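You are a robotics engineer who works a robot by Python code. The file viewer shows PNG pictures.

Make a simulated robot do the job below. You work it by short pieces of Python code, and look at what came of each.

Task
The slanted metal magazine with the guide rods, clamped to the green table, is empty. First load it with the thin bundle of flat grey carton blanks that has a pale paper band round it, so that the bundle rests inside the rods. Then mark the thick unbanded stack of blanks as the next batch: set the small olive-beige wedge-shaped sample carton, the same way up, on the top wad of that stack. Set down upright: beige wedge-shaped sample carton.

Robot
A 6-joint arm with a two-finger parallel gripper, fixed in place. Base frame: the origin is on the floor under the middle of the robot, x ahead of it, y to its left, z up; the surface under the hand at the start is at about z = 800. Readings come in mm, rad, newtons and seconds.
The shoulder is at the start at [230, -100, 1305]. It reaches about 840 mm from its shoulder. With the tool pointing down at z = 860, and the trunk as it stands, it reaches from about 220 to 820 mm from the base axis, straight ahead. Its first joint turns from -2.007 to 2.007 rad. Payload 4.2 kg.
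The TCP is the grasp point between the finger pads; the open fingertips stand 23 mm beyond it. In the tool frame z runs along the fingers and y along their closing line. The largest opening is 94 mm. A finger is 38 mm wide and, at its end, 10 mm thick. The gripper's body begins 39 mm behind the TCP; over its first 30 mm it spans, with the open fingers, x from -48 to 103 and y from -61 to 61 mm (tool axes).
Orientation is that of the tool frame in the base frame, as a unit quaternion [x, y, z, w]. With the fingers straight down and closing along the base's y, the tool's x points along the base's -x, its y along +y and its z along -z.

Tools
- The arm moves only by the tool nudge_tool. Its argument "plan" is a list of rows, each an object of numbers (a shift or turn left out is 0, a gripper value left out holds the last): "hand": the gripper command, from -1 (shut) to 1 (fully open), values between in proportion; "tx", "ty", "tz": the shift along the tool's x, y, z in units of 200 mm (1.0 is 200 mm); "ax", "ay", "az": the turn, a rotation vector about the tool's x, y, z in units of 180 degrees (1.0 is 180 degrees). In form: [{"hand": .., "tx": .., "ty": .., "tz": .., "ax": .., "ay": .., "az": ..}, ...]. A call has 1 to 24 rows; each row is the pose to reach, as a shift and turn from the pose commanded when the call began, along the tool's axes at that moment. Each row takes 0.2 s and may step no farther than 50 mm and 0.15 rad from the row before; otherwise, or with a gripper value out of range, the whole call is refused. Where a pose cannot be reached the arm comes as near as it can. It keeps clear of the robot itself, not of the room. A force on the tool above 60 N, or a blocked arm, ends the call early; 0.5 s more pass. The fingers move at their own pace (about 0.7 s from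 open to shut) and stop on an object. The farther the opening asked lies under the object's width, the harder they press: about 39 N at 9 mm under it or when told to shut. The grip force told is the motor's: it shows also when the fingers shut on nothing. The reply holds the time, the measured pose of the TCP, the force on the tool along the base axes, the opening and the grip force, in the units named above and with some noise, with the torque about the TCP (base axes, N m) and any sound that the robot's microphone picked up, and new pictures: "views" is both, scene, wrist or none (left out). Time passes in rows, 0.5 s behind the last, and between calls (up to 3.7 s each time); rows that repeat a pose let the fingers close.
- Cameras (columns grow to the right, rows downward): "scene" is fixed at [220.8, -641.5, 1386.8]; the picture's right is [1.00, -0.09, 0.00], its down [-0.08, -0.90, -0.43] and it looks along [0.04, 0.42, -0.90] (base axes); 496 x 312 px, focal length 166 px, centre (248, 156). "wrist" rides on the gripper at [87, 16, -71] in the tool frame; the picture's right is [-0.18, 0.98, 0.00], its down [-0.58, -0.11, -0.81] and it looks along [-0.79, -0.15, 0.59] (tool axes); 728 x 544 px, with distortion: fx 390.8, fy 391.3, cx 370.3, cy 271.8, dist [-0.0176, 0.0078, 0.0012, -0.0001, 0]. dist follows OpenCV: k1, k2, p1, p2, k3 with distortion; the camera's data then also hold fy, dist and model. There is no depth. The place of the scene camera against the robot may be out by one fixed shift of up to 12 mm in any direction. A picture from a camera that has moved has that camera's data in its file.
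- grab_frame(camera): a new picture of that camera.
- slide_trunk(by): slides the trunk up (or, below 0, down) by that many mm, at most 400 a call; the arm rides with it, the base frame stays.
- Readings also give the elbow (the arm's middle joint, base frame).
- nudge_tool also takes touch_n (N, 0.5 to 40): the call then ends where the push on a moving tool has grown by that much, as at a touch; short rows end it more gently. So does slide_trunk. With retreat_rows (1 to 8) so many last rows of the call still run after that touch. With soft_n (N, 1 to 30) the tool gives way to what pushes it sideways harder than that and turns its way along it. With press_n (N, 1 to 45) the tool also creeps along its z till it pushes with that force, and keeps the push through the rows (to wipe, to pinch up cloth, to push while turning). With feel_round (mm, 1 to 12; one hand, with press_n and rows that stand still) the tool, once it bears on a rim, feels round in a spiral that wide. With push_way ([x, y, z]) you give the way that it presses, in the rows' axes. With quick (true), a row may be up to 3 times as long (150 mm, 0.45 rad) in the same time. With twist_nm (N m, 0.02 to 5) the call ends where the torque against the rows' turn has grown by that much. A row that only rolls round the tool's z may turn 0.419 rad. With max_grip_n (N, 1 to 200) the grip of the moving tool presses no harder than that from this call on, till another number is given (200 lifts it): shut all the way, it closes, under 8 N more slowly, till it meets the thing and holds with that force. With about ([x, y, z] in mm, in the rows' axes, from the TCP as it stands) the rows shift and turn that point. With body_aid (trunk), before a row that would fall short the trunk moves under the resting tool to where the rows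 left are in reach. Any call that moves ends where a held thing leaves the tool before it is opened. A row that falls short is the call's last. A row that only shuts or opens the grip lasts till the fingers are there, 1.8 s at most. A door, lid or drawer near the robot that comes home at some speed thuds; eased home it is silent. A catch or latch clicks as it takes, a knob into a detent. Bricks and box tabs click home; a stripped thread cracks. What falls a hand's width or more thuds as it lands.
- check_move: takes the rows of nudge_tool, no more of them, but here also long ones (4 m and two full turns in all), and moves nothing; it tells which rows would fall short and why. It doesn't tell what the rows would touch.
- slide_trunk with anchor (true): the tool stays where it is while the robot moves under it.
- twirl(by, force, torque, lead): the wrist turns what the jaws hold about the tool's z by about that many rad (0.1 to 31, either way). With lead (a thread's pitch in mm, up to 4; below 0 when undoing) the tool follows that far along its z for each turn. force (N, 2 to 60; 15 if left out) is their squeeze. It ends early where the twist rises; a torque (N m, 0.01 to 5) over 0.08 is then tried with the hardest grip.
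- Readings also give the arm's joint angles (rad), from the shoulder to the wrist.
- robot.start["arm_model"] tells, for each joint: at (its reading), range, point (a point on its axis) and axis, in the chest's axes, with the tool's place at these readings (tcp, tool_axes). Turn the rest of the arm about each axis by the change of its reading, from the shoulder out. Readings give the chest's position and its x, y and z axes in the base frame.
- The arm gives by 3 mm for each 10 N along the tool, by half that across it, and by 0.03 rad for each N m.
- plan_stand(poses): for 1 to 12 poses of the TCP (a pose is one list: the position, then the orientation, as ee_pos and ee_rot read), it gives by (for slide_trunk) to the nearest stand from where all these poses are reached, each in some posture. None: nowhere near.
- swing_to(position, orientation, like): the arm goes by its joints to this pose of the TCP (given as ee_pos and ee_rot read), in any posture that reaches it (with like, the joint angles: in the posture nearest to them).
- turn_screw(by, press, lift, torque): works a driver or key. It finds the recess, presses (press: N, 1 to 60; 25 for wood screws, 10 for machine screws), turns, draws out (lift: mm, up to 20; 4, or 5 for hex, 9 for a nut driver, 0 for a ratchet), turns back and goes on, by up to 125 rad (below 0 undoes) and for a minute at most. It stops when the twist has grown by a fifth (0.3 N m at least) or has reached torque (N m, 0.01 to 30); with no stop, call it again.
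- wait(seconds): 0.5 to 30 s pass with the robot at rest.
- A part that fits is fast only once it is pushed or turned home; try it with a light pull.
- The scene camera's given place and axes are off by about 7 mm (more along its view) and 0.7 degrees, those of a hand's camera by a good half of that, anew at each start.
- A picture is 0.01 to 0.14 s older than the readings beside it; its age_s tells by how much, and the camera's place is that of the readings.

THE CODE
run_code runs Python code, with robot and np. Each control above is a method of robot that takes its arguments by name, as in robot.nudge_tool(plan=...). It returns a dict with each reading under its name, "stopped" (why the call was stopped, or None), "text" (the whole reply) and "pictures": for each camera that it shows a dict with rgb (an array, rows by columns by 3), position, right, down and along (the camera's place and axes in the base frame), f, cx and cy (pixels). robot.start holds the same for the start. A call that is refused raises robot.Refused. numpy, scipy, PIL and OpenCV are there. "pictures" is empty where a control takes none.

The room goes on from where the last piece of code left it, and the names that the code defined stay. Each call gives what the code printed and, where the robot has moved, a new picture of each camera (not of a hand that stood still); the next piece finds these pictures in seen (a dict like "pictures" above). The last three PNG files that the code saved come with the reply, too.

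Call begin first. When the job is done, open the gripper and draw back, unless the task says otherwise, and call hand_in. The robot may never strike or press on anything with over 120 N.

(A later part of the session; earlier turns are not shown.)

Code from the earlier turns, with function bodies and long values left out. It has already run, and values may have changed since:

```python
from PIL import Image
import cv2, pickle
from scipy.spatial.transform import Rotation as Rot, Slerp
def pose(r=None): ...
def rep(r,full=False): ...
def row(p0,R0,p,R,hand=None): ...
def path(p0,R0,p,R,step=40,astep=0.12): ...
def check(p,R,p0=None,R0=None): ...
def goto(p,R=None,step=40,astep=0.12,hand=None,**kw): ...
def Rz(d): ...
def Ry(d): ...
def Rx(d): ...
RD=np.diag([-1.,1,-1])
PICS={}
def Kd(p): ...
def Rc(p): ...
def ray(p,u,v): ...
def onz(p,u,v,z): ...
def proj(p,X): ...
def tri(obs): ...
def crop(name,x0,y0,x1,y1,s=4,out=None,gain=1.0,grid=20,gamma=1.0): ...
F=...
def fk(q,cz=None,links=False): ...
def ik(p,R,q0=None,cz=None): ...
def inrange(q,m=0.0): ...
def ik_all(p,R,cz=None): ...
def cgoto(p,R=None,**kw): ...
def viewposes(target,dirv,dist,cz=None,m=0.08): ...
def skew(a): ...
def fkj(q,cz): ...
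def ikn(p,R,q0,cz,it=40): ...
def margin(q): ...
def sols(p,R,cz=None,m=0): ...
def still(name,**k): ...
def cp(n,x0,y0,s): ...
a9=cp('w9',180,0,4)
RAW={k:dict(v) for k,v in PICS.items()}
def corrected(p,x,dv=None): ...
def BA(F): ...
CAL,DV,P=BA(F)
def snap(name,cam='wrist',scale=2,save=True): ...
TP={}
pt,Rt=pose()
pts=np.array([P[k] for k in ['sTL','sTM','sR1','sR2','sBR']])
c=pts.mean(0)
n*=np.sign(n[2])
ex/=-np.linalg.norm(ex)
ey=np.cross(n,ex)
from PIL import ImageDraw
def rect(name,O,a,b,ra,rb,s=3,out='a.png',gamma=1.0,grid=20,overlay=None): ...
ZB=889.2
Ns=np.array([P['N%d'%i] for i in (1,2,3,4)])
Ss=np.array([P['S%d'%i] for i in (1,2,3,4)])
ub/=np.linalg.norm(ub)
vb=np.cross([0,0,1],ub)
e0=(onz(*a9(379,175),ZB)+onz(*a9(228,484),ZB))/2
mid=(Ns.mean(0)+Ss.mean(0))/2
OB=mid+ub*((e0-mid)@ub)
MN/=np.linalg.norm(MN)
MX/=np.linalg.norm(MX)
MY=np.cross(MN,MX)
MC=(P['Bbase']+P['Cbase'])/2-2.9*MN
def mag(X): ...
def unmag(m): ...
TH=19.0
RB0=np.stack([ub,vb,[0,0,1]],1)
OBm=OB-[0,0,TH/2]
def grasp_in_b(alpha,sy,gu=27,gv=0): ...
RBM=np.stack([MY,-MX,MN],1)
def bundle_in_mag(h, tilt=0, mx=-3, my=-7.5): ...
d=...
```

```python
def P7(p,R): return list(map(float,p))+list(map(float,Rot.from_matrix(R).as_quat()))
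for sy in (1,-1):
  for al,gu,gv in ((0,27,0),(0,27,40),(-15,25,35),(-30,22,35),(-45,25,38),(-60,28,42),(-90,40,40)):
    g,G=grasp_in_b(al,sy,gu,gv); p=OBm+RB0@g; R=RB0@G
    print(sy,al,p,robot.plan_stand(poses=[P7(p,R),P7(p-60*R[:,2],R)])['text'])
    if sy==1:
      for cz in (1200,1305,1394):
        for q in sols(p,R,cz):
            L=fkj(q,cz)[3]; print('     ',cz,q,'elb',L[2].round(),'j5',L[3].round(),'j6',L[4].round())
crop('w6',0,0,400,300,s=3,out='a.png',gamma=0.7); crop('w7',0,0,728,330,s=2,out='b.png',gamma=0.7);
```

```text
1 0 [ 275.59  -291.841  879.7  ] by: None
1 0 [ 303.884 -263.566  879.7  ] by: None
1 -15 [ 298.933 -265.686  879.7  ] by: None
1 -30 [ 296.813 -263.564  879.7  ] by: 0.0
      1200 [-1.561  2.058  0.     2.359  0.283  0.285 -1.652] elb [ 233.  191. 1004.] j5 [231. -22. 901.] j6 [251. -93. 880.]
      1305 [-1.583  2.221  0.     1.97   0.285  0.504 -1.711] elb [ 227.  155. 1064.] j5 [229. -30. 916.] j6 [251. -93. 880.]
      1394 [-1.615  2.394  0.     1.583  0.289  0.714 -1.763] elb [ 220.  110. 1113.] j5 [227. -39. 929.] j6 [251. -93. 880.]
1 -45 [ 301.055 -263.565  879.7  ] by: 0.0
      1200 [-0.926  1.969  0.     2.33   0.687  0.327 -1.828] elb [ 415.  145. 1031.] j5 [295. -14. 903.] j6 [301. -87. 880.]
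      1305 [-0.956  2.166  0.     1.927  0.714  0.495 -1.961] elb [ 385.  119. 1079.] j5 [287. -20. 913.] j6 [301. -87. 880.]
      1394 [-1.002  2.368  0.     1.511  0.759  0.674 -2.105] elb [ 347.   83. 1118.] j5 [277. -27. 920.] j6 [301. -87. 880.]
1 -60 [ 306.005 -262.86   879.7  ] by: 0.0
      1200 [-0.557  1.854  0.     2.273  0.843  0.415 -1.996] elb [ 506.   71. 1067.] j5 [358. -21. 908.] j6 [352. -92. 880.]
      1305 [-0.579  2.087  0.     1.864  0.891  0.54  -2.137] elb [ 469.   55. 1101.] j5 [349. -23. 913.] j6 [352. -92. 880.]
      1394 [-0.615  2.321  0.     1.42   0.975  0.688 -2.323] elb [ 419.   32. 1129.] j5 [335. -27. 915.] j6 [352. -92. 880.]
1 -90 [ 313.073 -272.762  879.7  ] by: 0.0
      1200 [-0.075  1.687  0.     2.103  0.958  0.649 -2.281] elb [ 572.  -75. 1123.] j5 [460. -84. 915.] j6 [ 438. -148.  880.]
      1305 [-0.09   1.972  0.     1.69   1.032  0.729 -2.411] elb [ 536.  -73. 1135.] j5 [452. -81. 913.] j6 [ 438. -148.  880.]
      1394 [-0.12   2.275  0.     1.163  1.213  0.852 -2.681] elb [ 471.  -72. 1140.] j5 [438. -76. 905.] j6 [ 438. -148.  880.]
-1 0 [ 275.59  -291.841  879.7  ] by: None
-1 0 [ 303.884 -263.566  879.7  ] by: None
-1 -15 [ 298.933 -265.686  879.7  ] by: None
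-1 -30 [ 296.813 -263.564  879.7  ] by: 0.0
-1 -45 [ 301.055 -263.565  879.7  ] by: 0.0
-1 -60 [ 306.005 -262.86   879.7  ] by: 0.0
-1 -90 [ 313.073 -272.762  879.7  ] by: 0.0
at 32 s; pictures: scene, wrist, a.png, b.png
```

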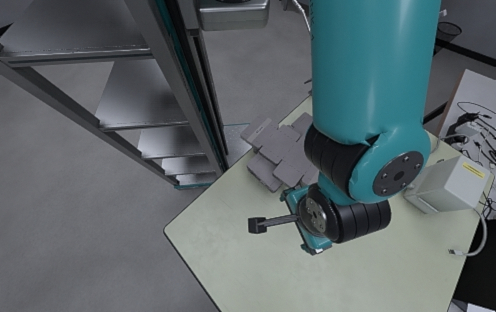

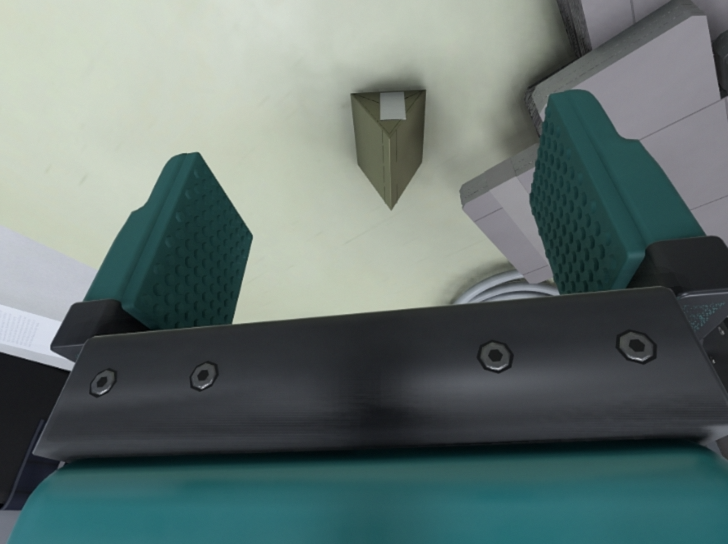

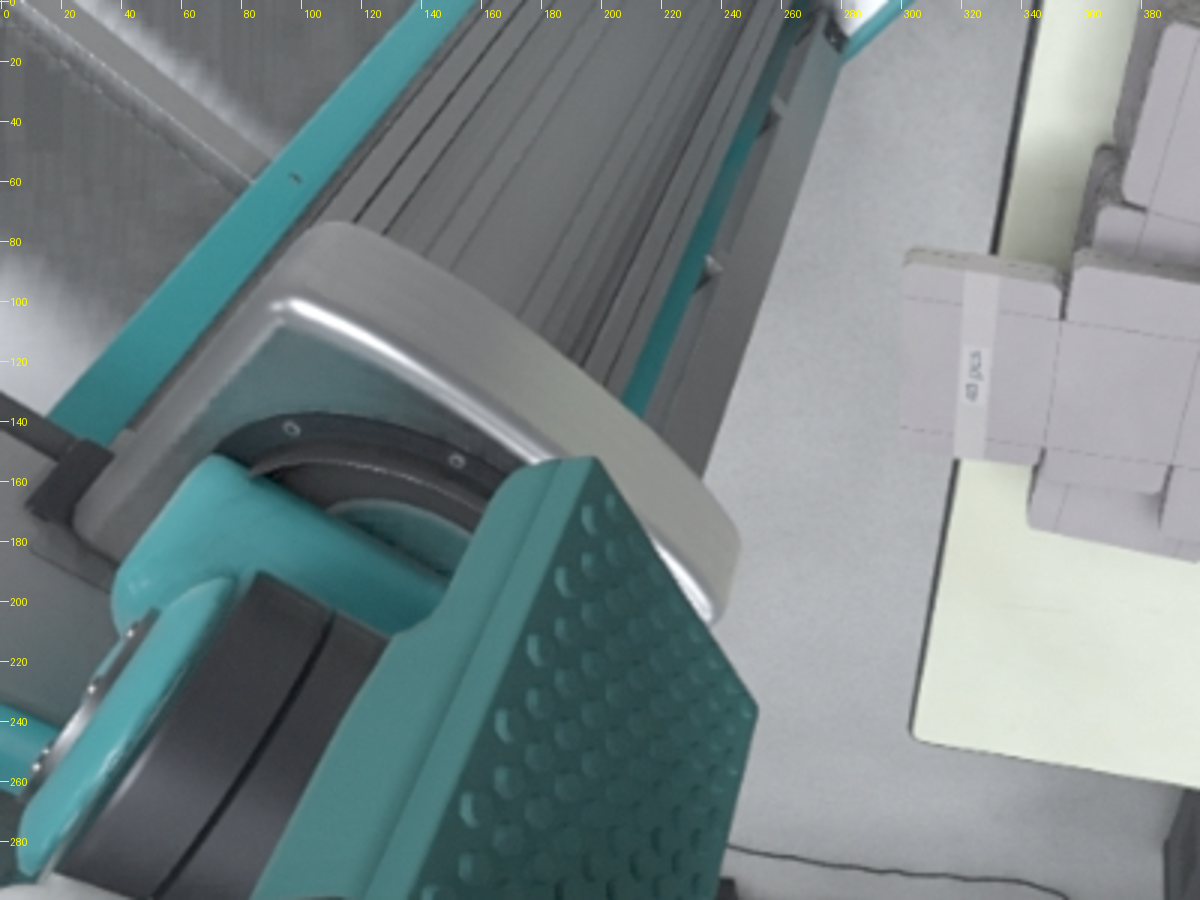

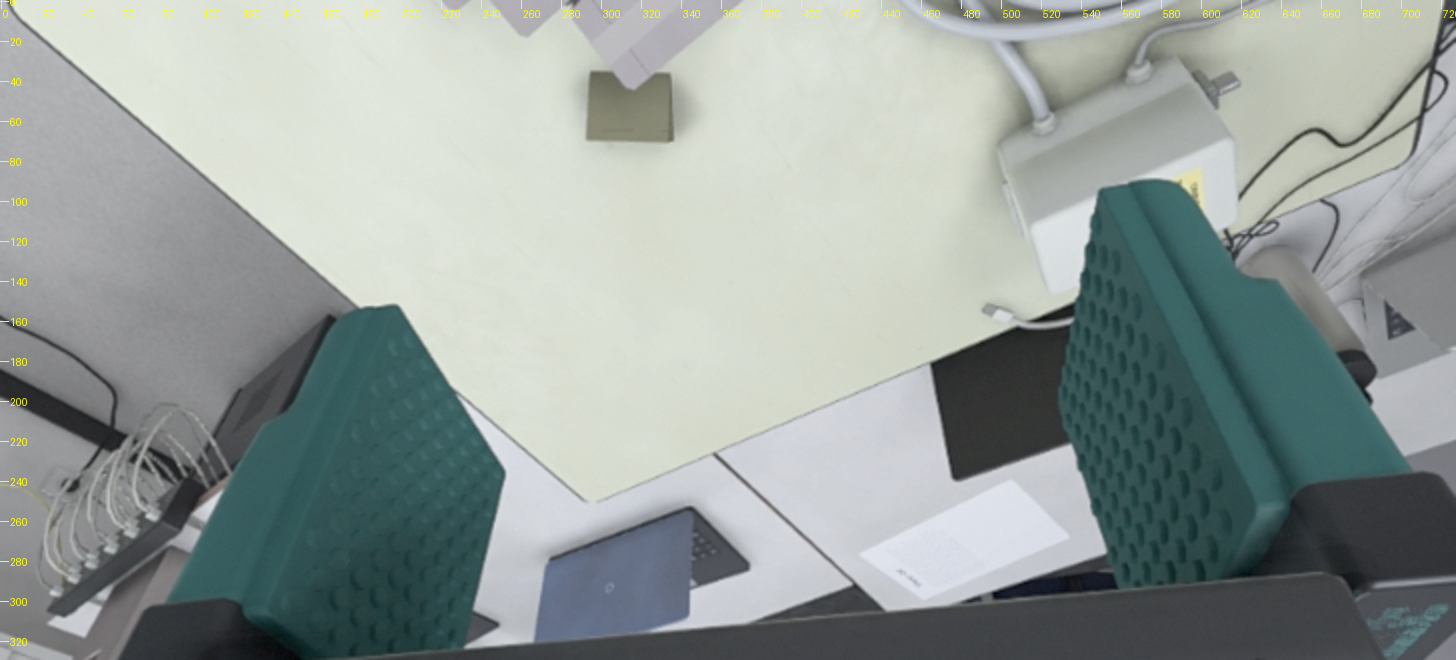

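```python
cgoto([400,-520,1230],Rz(0)@RD)
cgoto([480,-330,1400],Rz(0)@RD)
rep(robot.slide_trunk(by=85))
cgoto([480,-100,1480],Rz(0)@RD)
cgoto([470,150,1450],Rz(-30)@RD); still('w15',save=False); crop('w15',140,0,620,310,s=3,out='a.png',gamma=0.8)
for tg,dv,di in [(unmag([0,-60,120]),-MN+[0,0,-0.25],520),(unmag([0,-40,200]),[0.75,0.1,-0.6],420)]:
    print(tg,dv)
    for o in viewposes(tg,dv,di)[:6]: print('  ',round(o[0],2),o[1],o[2][:,0],o[2][:,2],o[3])
```

```text
t 33.4 pos [ 399.4 -522.5 1229. ] x [-1.     0.    -0.006] y [0. 1. 0.] z [ 0.006  0.    -1.   ] F [0.3, -0.6, 1.2] T [-0.01, 0.01, 0.01] w 94.0 gf 0.0 stop None
   q [1.194, 0.511, 0.0, 1.813, -0.007, 0.815, -1.187] elbow [306.7, -290.8, 1593.0] chest z 1304.8
t 35.3 pos [ 479.8 -325.9 1401.6] x [-1.     0.     0.004] y [-0.     1.    -0.002] z [-0.004 -0.002 -1.   ] F [-1.2, 0.5, -0.7] T [0.0, -0.01, -0.01] w 94.0 gf 0.0 stop None
   q [0.731, -0.009, 0.0, 1.943, 0.01, 1.21, -0.742] elbow [254.0, -121.8, 1654.5] chest z 1304.8
t 36.8 pos [ 478.4 -327.5 1485.4] x [-1.    -0.002  0.004] y [-0.002  1.     0.   ] z [-0.004 -0.    -1.   ] F [-0.2, 0.2, -0.3] T [0.0, 0.03, 0.02] w 94.0 gf 0.0 stop None
   q [0.738, -0.005, 0.0, 1.941, 0.003, 1.208, -0.744] elbow [254.8, -122.8, 1738.6] chest z 1390.1
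t 38.5 pos [ 480.4  -99.  1482.1] x [-1.     0.     0.002] y [-0.     1.    -0.002] z [-0.002 -0.002 -1.   ] F [-0.2, -0.4, -0.7] T [0.02, -0.01, 0.0] w 94.0 gf 0.0 stop None
   q [-0.009, -0.253, 0.0, 2.196, 0.01, 1.201, -0.002] elbow [175.8, -101.5, 1736.6] chest z 1390.1
t 40.3 pos [ 470.6  147.5 1452.2] x [-0.864  0.504 -0.006] y [0.504 0.864 0.002] z [ 0.006 -0.002 -1.   ] F [-0.3, -0.9, -0.3] T [0.03, 0.01, -0.01] w 94.0 gf 0.1 stop None
   q [-0.805, 0.049, 0.0, 1.993, 0.01, 1.096, 1.325] elbow [266.1, -63.3, 1736.7] chest z 1390.1
[ 650.889   61.771 1012.44 ] [ 0.429 -0.657 -0.87 ]
   0.47 [ 509.553  266.095 1345.298] [-0.615  0.766 -0.188] [ 0.114 -0.15  -0.982] [-1.038  0.519  0.     1.703  0.312  0.969  1.679]
   0.55 [ 518.25   271.415 1345.569] [-0.775  0.614 -0.152] [ 0.007 -0.232 -0.973] [-1.012  0.602  0.     1.558  0.326  1.158  1.408]
   0.61 [ 500.169  262.653 1343.27 ] [-0.426  0.886 -0.185] [ 0.234 -0.09  -0.968] [-1.089  0.46   0.     1.826  0.362  0.792  1.928]
   0.67 [ 525.668  278.252 1344.064] [-0.895  0.439 -0.079] [-0.079 -0.332 -0.94 ] [-1.023  0.715  0.     1.383  0.499  1.35   1.022]
   0.86 [ 490.737  261.324 1339.623] [-0.221  0.965 -0.144] [ 0.36  -0.056 -0.931] [-1.163  0.434  0.     1.921  0.455  0.638  2.183]
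   1.06 [ 534.764  294.537 1336.251] [-0.986  0.072  0.153] [-0.167 -0.553 -0.816] [-0.881  0.998  0.     0.939 -0.827  1.878  1.777]
[ 609.792  124.711 1046.345] [0.75, 0.1, -0.6]
   1.11 [ 375.939  125.746 1258.779] [-0.464 -0.88   0.102] [ 0.581 -0.389 -0.715] [-1.595  0.556  0.     2.438  0.723  0.528  0.215]
   1.28 [ 369.75   129.701 1251.702] [-0.324 -0.906  0.274] [ 0.666 -0.423 -0.615] [-1.681  0.663  0.     2.405  0.818  0.567  0.043]
   1.44 [ 363.326  131.103 1243.906] [-0.188 -0.874  0.449] [ 0.75  -0.422 -0.509] [-1.764  0.769  0.     2.39   0.901  0.582 -0.122]
   1.6 [ 357.104  129.856 1235.921] [-0.067 -0.786  0.615] [ 0.829 -0.387 -0.405] [-1.846  0.872  0.     2.393  0.969  0.574 -0.274]
at 41 s; pictures: scene, wrist, a.png
```

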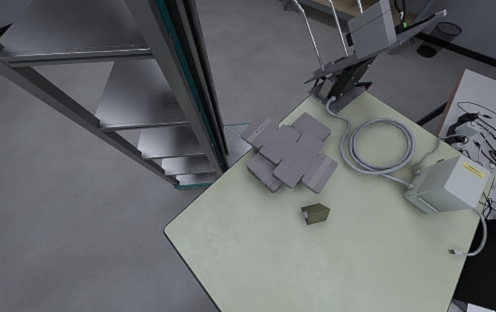

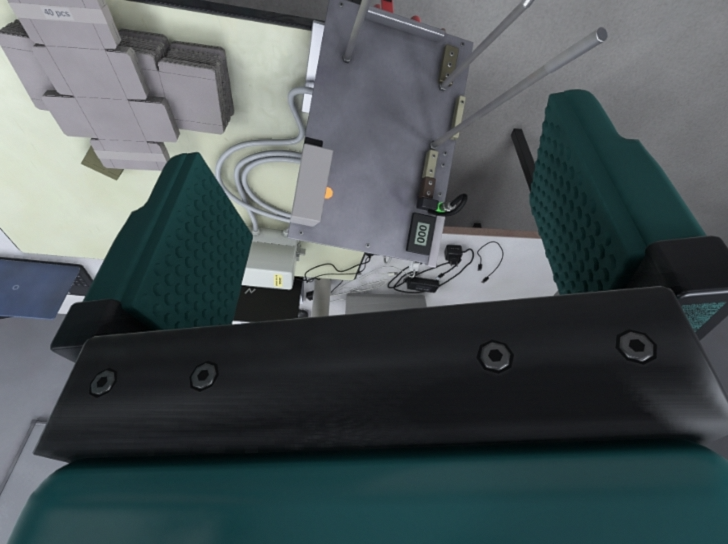

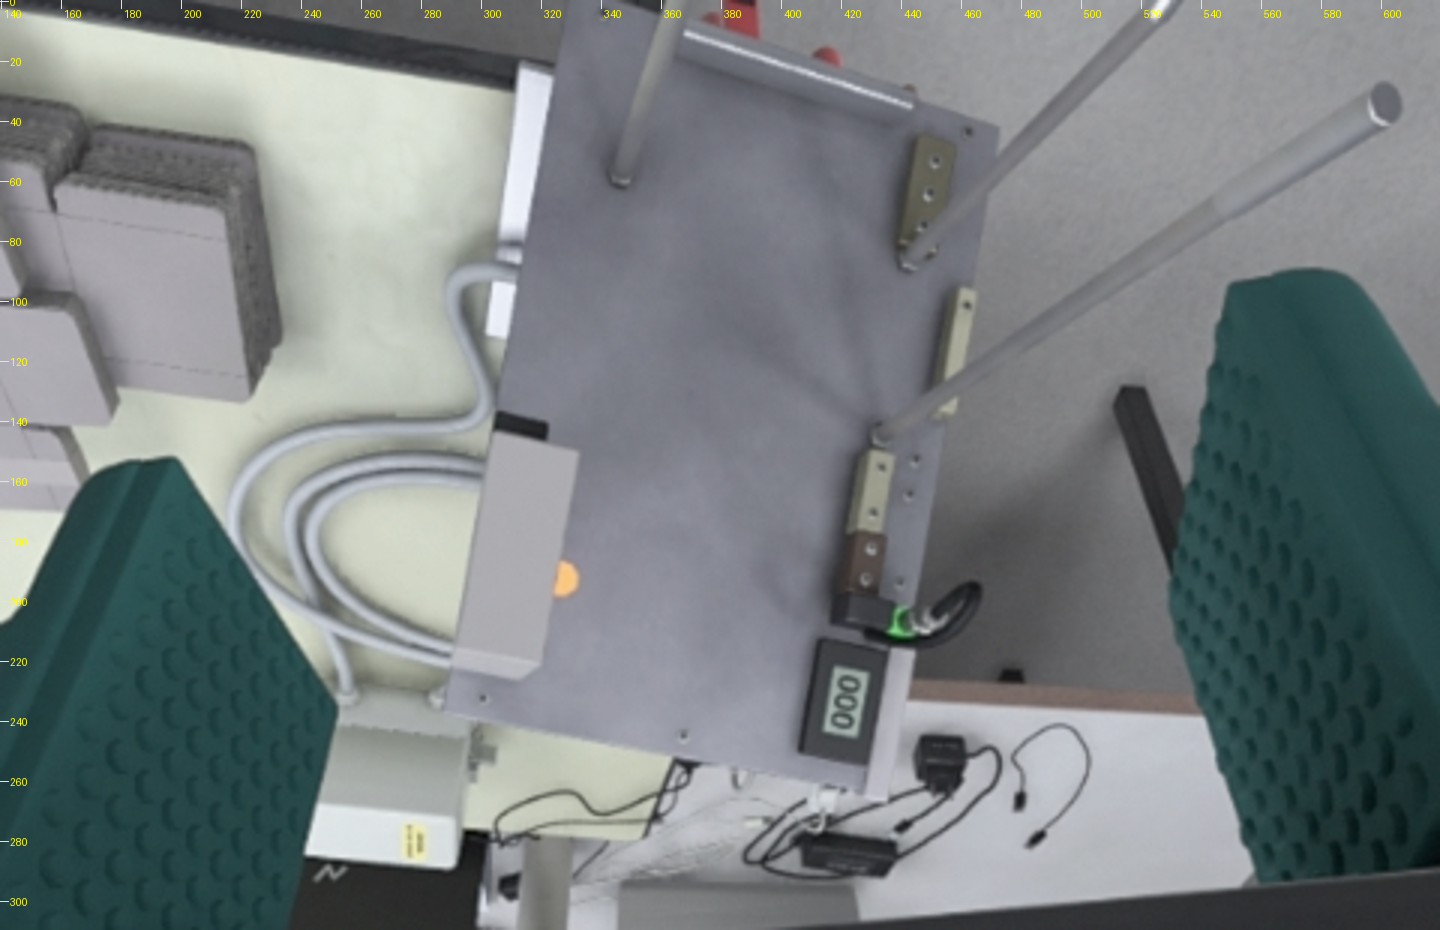

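```python
cgoto([510,290,1345],Rz(-55)@RD); still('w16',save=False); crop('w16',140,0,620,310,s=3,out='a.png',gamma=0.8)
cgoto([470,340,1250],Rz(-50)@RD); still('w17',save=False); crop('w17',140,0,620,310,s=3,out='b.png',gamma=0.8)
o=viewposes(unmag([0,-40,200]),[0.75,0.1,-0.6],440)
o=min(o,key=lambda o:abs(o[3][4])); print(o[1],o[3])
cgoto([380,260,1300],Rz(-10)@RD)
cgoto(o[1],o[2]); still('w18',save=False); crop('w18',100,0,680,330,s=3,out='c.png',gamma=0.8)
```

```text
t 42.3 pos [ 510.9  291.7 1342. ] x [-0.57   0.822  0.001] y [ 0.822  0.57  -0.003] z [-0.003 -0.001 -1.   ] F [-0.5, 0.3, 0.8] T [-0.03, 0.02, -0.01] w 94.0 gf 0.2 stop None
   q [-0.949, 0.536, 0.0, 1.662, -0.002, 0.948, 1.916] elbow [352.8, 70.4, 1672.4] chest z 1390.1
t 43.9 pos [ 468.4  338.8 1251.4] x [-0.644  0.765 -0.012] y [0.765 0.644 0.003] z [ 0.01  -0.007 -1.   ] F [0.1, -0.7, -0.1] T [0.0, -0.01, -0.02] w 94.0 gf 0.1 stop None
   q [-1.079, 0.73, 0.0, 1.649, 0.014, 0.766, 1.941] elbow [351.0, 128.1, 1627.0] chest z 1390.1
[ 360.405  123.675 1271.206] [-1.648  0.509  0.     2.452  0.721  0.587  0.235]
t 46.3 pos [ 381.5  259.1 1300.6] x [-0.985  0.171  0.01 ] y [ 0.171  0.985 -0.001] z [-0.01   0.001 -1.   ] F [1.3, 0.0, 0.0] T [0.05, 0.0, -0.01] w 94.0 gf 0.1 stop None
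   q [-1.164, 0.398, 0.0, 2.073, -0.01, 0.672, 1.346] elbow [297.6, 56.9, 1697.9] chest z 1390.1
NOT MOVED: would fall short: row 1 (row 1: the arm would meet the robot's body; short by 64.0 mm and 0.681 rad; no clear posture reaches the last pose from here; it does with the tool turned by [0.122, 0.227, -0.017] rad about the base axes; with body_aid the robot looks for a place from which the rows are in reach)
at 47 s; pictures: scene, wrist, a.png, b.png, c.png
```

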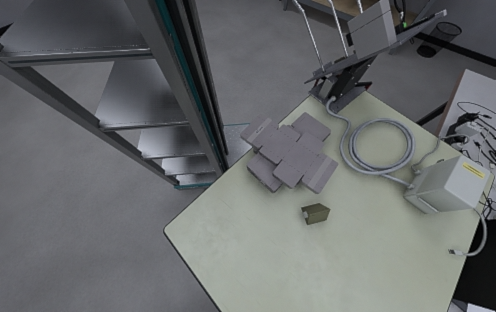

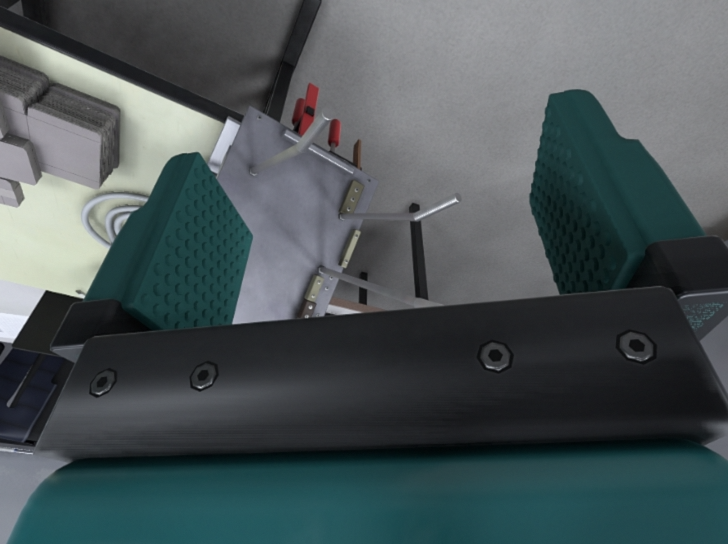

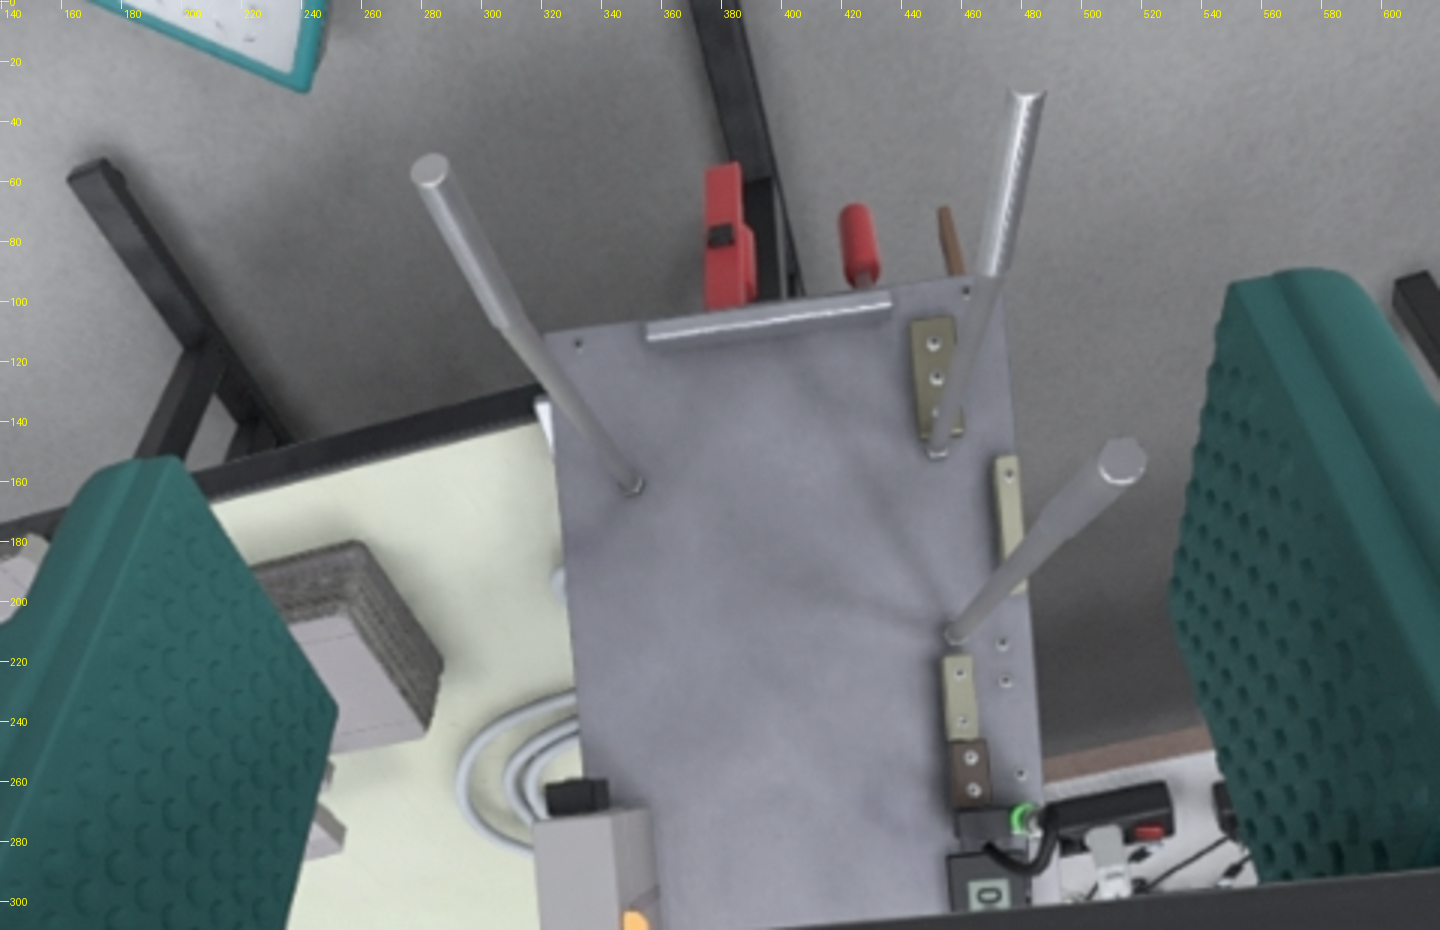

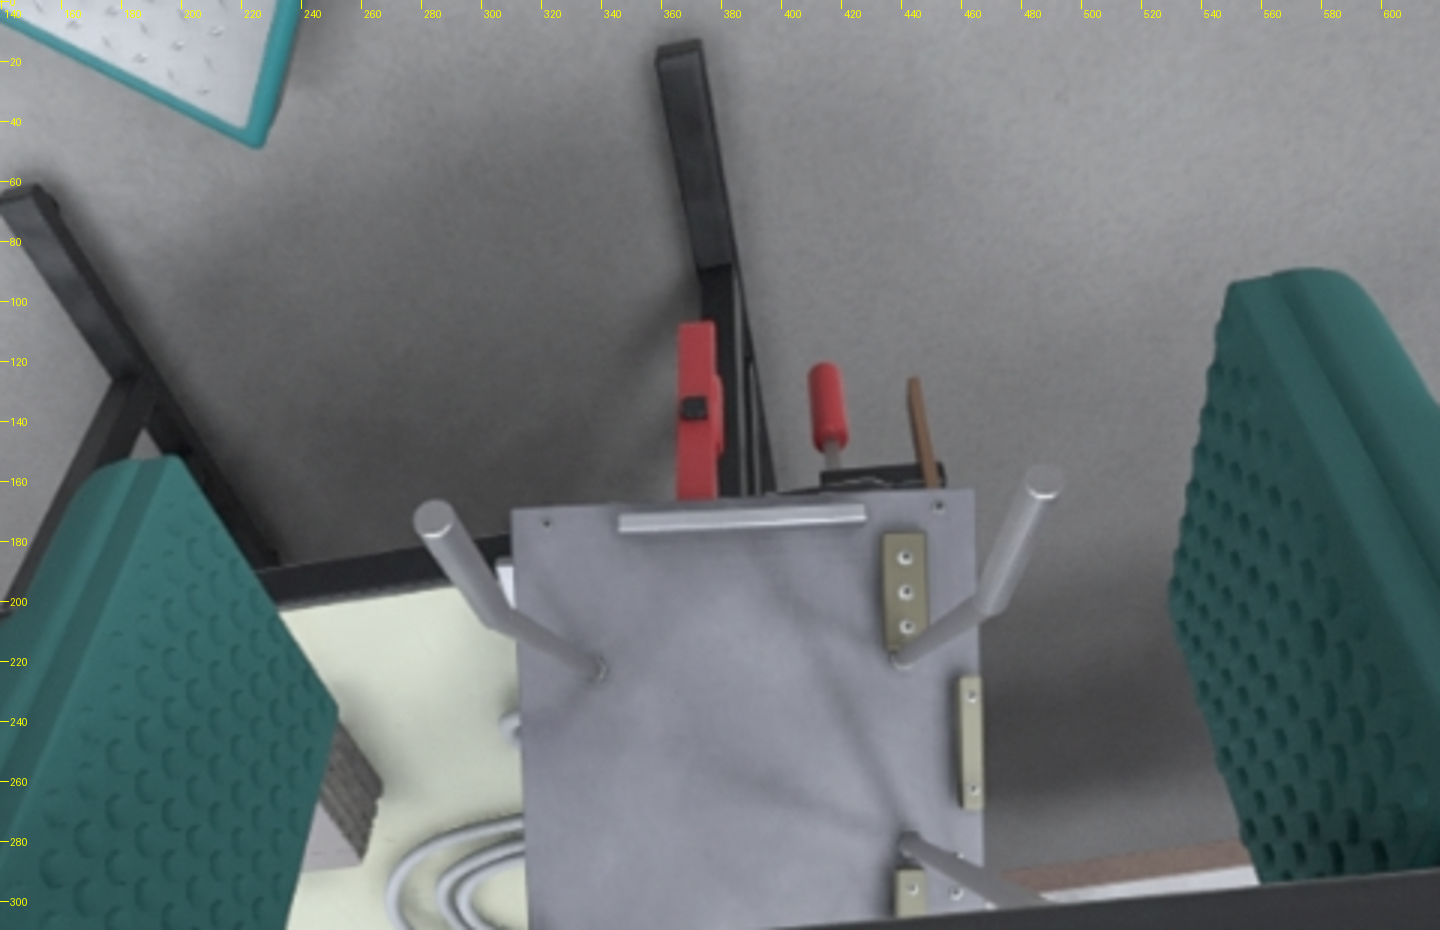

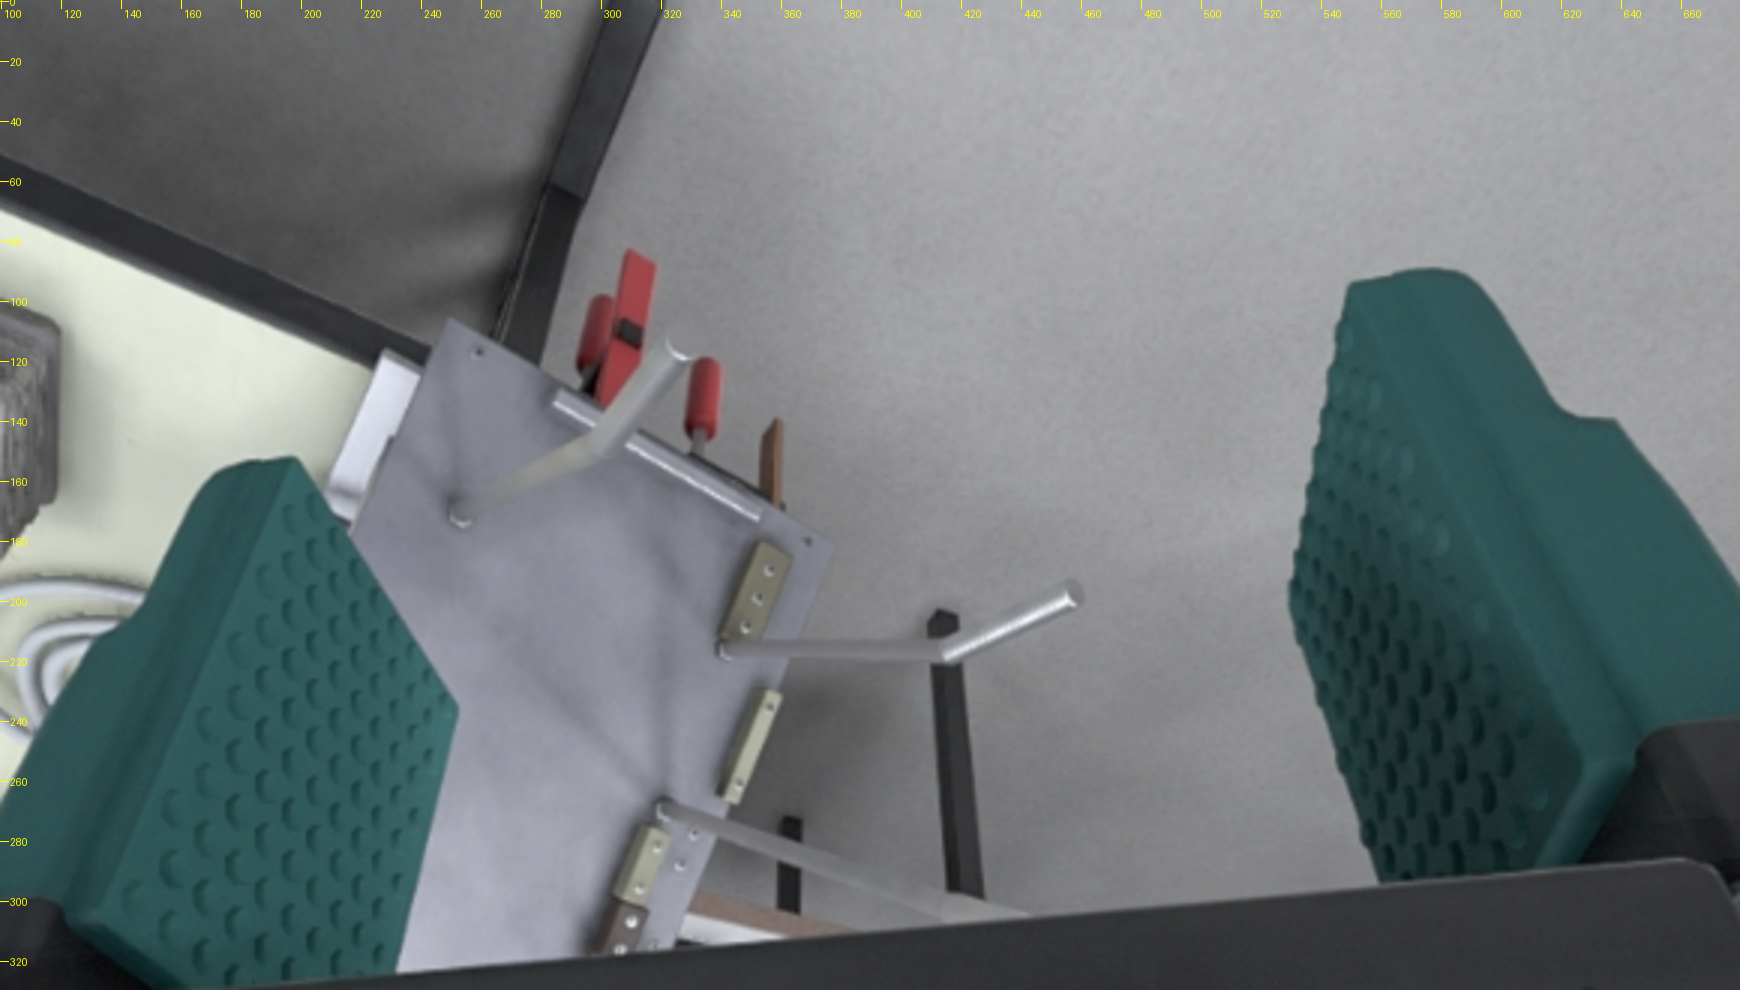

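```python
b15=cp('w15',140,0,3);b16=cp('w16',140,0,3);b17=cp('w17',140,0,3);b18=cp('w18',100,0,3);b4=cp('w4',200,0,4);b3=cp('w3',300,0,6);b2=cp('w2',290,0,4);b1=cp('w1',320,20,4)
add={'Cbase':[b15(621,180),b16(632,485),b17(597,669),b18(460,517)],
'Bbase':[b15(908,262),b16(936,451),b17(901,658),b18(725,650)],
'Abase':[b15(882,436),b16(956,634),b17(908,843),b18(664,809)],
'Atip':[b15(1385,103),b16(1121,460)],
'Abend':[b15(1222,210),b16(1057,524),b18(945,905),b2(1277,301)],
'Bbend':[b16(990,275),b17(991,602),b18(942,650)],
'Btip':[b16(1028,85),b17(1044,481),b18(1074,591)],
'Cbend':[b16(508,325),b17(500,612),b18(595,448),b4(415,340)],
'Ctip':[b16(430,168),b17(433,517),b18(679,349),b4(345,188)],
'sTL':[b15(483,697)],'sTM':[b15(683,737)],
'sR1':[b15(915,461),b16(1002,644),b18(694,833)],
'sR2':[b15(909,495),b16(1006,681),b17(956,893),b18(680,865)],
'sBR':[b15(968,131),b16(966,291),b17(939,506),b18(808,541)],
'sBL':[b16(578,344),b17(547,523),b18(479,352),b4(488,392)],
'ledL':[b15(683,32),b16(647,337),b17(619,527),b18(553,398),b4(560,385)],
'ledR':[b15(913,105),b16(891,302),b17(866,516),b18(759,517),b4(820,356)],
'blLO':[b15(494,432),b16(534,821),b4(434,873),b3(146,637),b1(556,472)],
'blLI':[b15(579,452),b16(612,813),b4(513,868),b3(289,631),b2(517,93)],
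'blUI':[b15(540,663),b4(526,1082),b3(302,995),b2(368,301),b1(413,632)],
'blUO':[b15(453,648),b4(444,1086),b3(161,1000),b2(305,200),b1(441,558)],
}
for k,v in add.items(): F[k]=F.get(k,[])+v
F['N0']=F['N0'][:2]; F.pop('S0',None); F.pop('N0',None)
CAL,DV,P=BA(F)
for v in RAW:
    if v[0]=='w': PICS[v]=corrected(RAW[v],CAL,DV.get(v))
for k in add: print(k,P[k].round(1),mag(P[k]).round(1),np.abs(tri(F[k])[1]).max())
for k in ['N1','N2','N3','N4','S1','S2','S3','S4']: print(k,(RB0.T@(P[k]-OB)).round(1))
for k in F:
    if k[0]=='c' or k[:2]=='st': print(k,P[k].round(1))
```

```text
cost 93.86466278324775 474 x [-6.455 -8.374 -5.808  1.272  6.356  5.528] sd [1.721 1.51  1.428 0.715 1.758 1.351]
Cbase [613.1 -29.7 889.2] [-81.7   2.1  -0.3] 0.7
Bbase [751.8  60.1 889.2] [83.6  1.7 -0.8] 0.5
Abase [786.2  10.5 967.7] [ 85.3 -97.4   0.6] 0.9
Atip [ 638.9  248.  1185.3] [ 91.8 -94.9 354.7] 1.0
Abend [ 662.   204.5 1149.6] [ 87.3 -97.3 294. ] 1.0
Bbend [ 653.6  212.1 1032.7] [ 84.5   1.2 230.2] 1.3
Btip [ 622.6  269.3 1048.7] [ 89.8  28.9 291. ] 0.6
Cbend [ 509.7  129.1 1037.9] [-81.4   2.8 240.6] 1.3
Ctip [ 471.9  182.1 1063.4] [-84.1  23.2 307.4] 1.7
sTL [ 689.3 -190.4 1111.9] [-105.7 -281.9   -0.5] 0.3
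sTM [ 782.4 -130.7 1111.2] [   4.9 -282.    -1.6] 0.7
sR1 [810.   18.4 971.5] [ 109.5 -104.3   -2.1] 0.3
sR2 [816.5   8.2 988.2] [ 109.4 -124.9   -1.3] 0.5
sBR [743.6 113.9 823.9] [106.2  83.6  -2.4] 0.6
sBL [565.5   0.9 826.8] [-104.8   83.     1.6] 0.1
ledL [595.4  29.2 841.5] [-64.3  76.1  16.5] 0.5
ledR [703.3 100.5 842.8] [65.1 75.4 17.8] 0.5
blLO [ 587.7  -66.7 1100.1] [-123.1 -174.   117. ] 0.7
blLI [ 618.4  -46.9 1099.7] [ -86.6 -173.9  116.7] 0.4
blUI [ 648.7  -95.2 1174.6] [ -87.6 -268.   118.3] 0.3
blUO [ 617.7 -115.1 1174.7] [-124.5 -267.9  118.6] 0.6
N1 [92.5 45.4  0.2]
N2 [176.3  45.2   0.3]
N3 [261.8  45.4  -0.1]
N4 [330.7  45.1  -0.8]
S1 [ 92.3 -45.5  -0.6]
S2 [175.9 -45.7  -0.6]
S3 [261.7 -45.6  -0.1]
S4 [331.  -44.8  -0.8]
cR_far [ 475.9 -599.2  865.5]
cR_near [ 407.1 -608.5  865.4]
cB_farS [ 479.7 -628.5  806. ]
cB_farN [ 471.8 -570.6  805.3]
cB_nearS [ 412.3 -637.6  804.9]
cB_nearN [ 404.1 -579.9  805.1]
st1 [ 424.7 -290.5  869.6]
st2 [ 552.4 -301.5  871.1]
st3 [ 240.  -441.8  868.9]
st4 [ 297.2 -510.8  870.6]
at 47 s; pictures: none, as the robot has not moved
```

```python
MC=unmag([0.9,1.9,-1]); MN=MN+0.005*MX; MN/=np.linalg.norm(MN); MX=np.array([MN[1],-MN[0],0]); MX/=np.linalg.norm(MX); MY=np.cross(MN,MX)
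RBM=np.stack([MY,-MX,MN],1); RM=np.stack([MX,MY,MN],1)
for k in add: print(k,mag(P[k]).round(1))
print('table corners',onz('w6',304,246,805),onz('w7',295,251,805),onz('w1',356,128,805),onz('w1',453,10,805),onz('s0',163,231,805))
print('base corner',onz('w17',226,48,150),onz('w16',241,30,150),tri([('w17',226,48),('w16',241,30),('w4',243,28)]))
cgoto([340,270,1300],Rz(90)@RD); still('w19',save=False)
cgoto([340,270,1300],Rz(150)@RD); still('w20',save=False)
Image.fromarray(np.vstack([PICS['w19']['rgb'][:330],PICS['w20']['rgb'][:330]])).resize((1456,1320)).save('a.png')
```

```text
Cbase [-82.6  -0.2   0.3]
Bbase [82.7  0.1  0.6]
Abase [ 84.7 -99.    2. ]
Atip [ 89.5 -96.4 356.1]
Abend [ 85.3 -98.8 295.4]
Bbend [ 82.4  -0.4 231.6]
Btip [ 87.3  27.3 292.4]
Cbend [-83.5   0.6 241.2]
Ctip [-86.6  21.  308. ]
sTL [-105.5 -284.2   -0. ]
sTM [   5.1 -283.9   -0.6]
sR1 [ 109.  -105.8   -0.6]
sR2 [ 109.  -126.4    0.3]
sBR [105.   82.1  -0.9]
sBL [-106.    80.7    2. ]
ledL [-65.5  73.9  17.1]
ledR [63.8 73.8 19.1]
blLO [-123.9 -176.4  117.4]
blLI [ -87.4 -176.1  117.2]
blUI [ -88.1 -270.3  118.9]
blUO [-124.9 -270.3  119. ]
table corners [ -64.232 -604.818  805.   ] [  410.864 -1172.375   805.   ] [847.663 -73.348 805.   ] [ 521.256 -115.749  805.   ] [ -48.537 -608.177  805.   ]
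base corner [ 322.91  -265.202  150.   ] [ 322.142 -268.903  150.   ] (array([ 319.032, -287.498,  112.38 ]), [[-0.2, 0.1], [0.5, 0.1], [-0.3, -0.2]])
t 50.1 pos [ 340.2  272.5 1297.6] x [-0.006 -1.     0.003] y [-1.     0.006  0.003] z [-0.003 -0.003 -1.   ] F [-0.9, -0.3, -0.1] T [0.02, 0.01, -0.01] w 94.0 gf 0.0 stop None
   q [-1.283, 0.4, 0.0, 2.08, 0.0, 0.667, -0.284] elbow [277.2, 61.7, 1697.0] chest z 1390.1
t 53.0 pos [ 340.7  269.2 1301.6] x [ 0.868 -0.496  0.003] y [-0.496 -0.868 -0.003] z [ 0.004  0.001 -1.   ] F [0.3, 0.6, -0.4] T [-0.02, 0.0, 0.01] w 94.0 gf 0.0 stop None
   q [-1.283, 0.386, 0.0, 2.093, 0.005, 0.66, -1.342] elbow [275.2, 58.7, 1698.5] chest z 1390.1
at 54 s; pictures: scene, wrist, a.png
```

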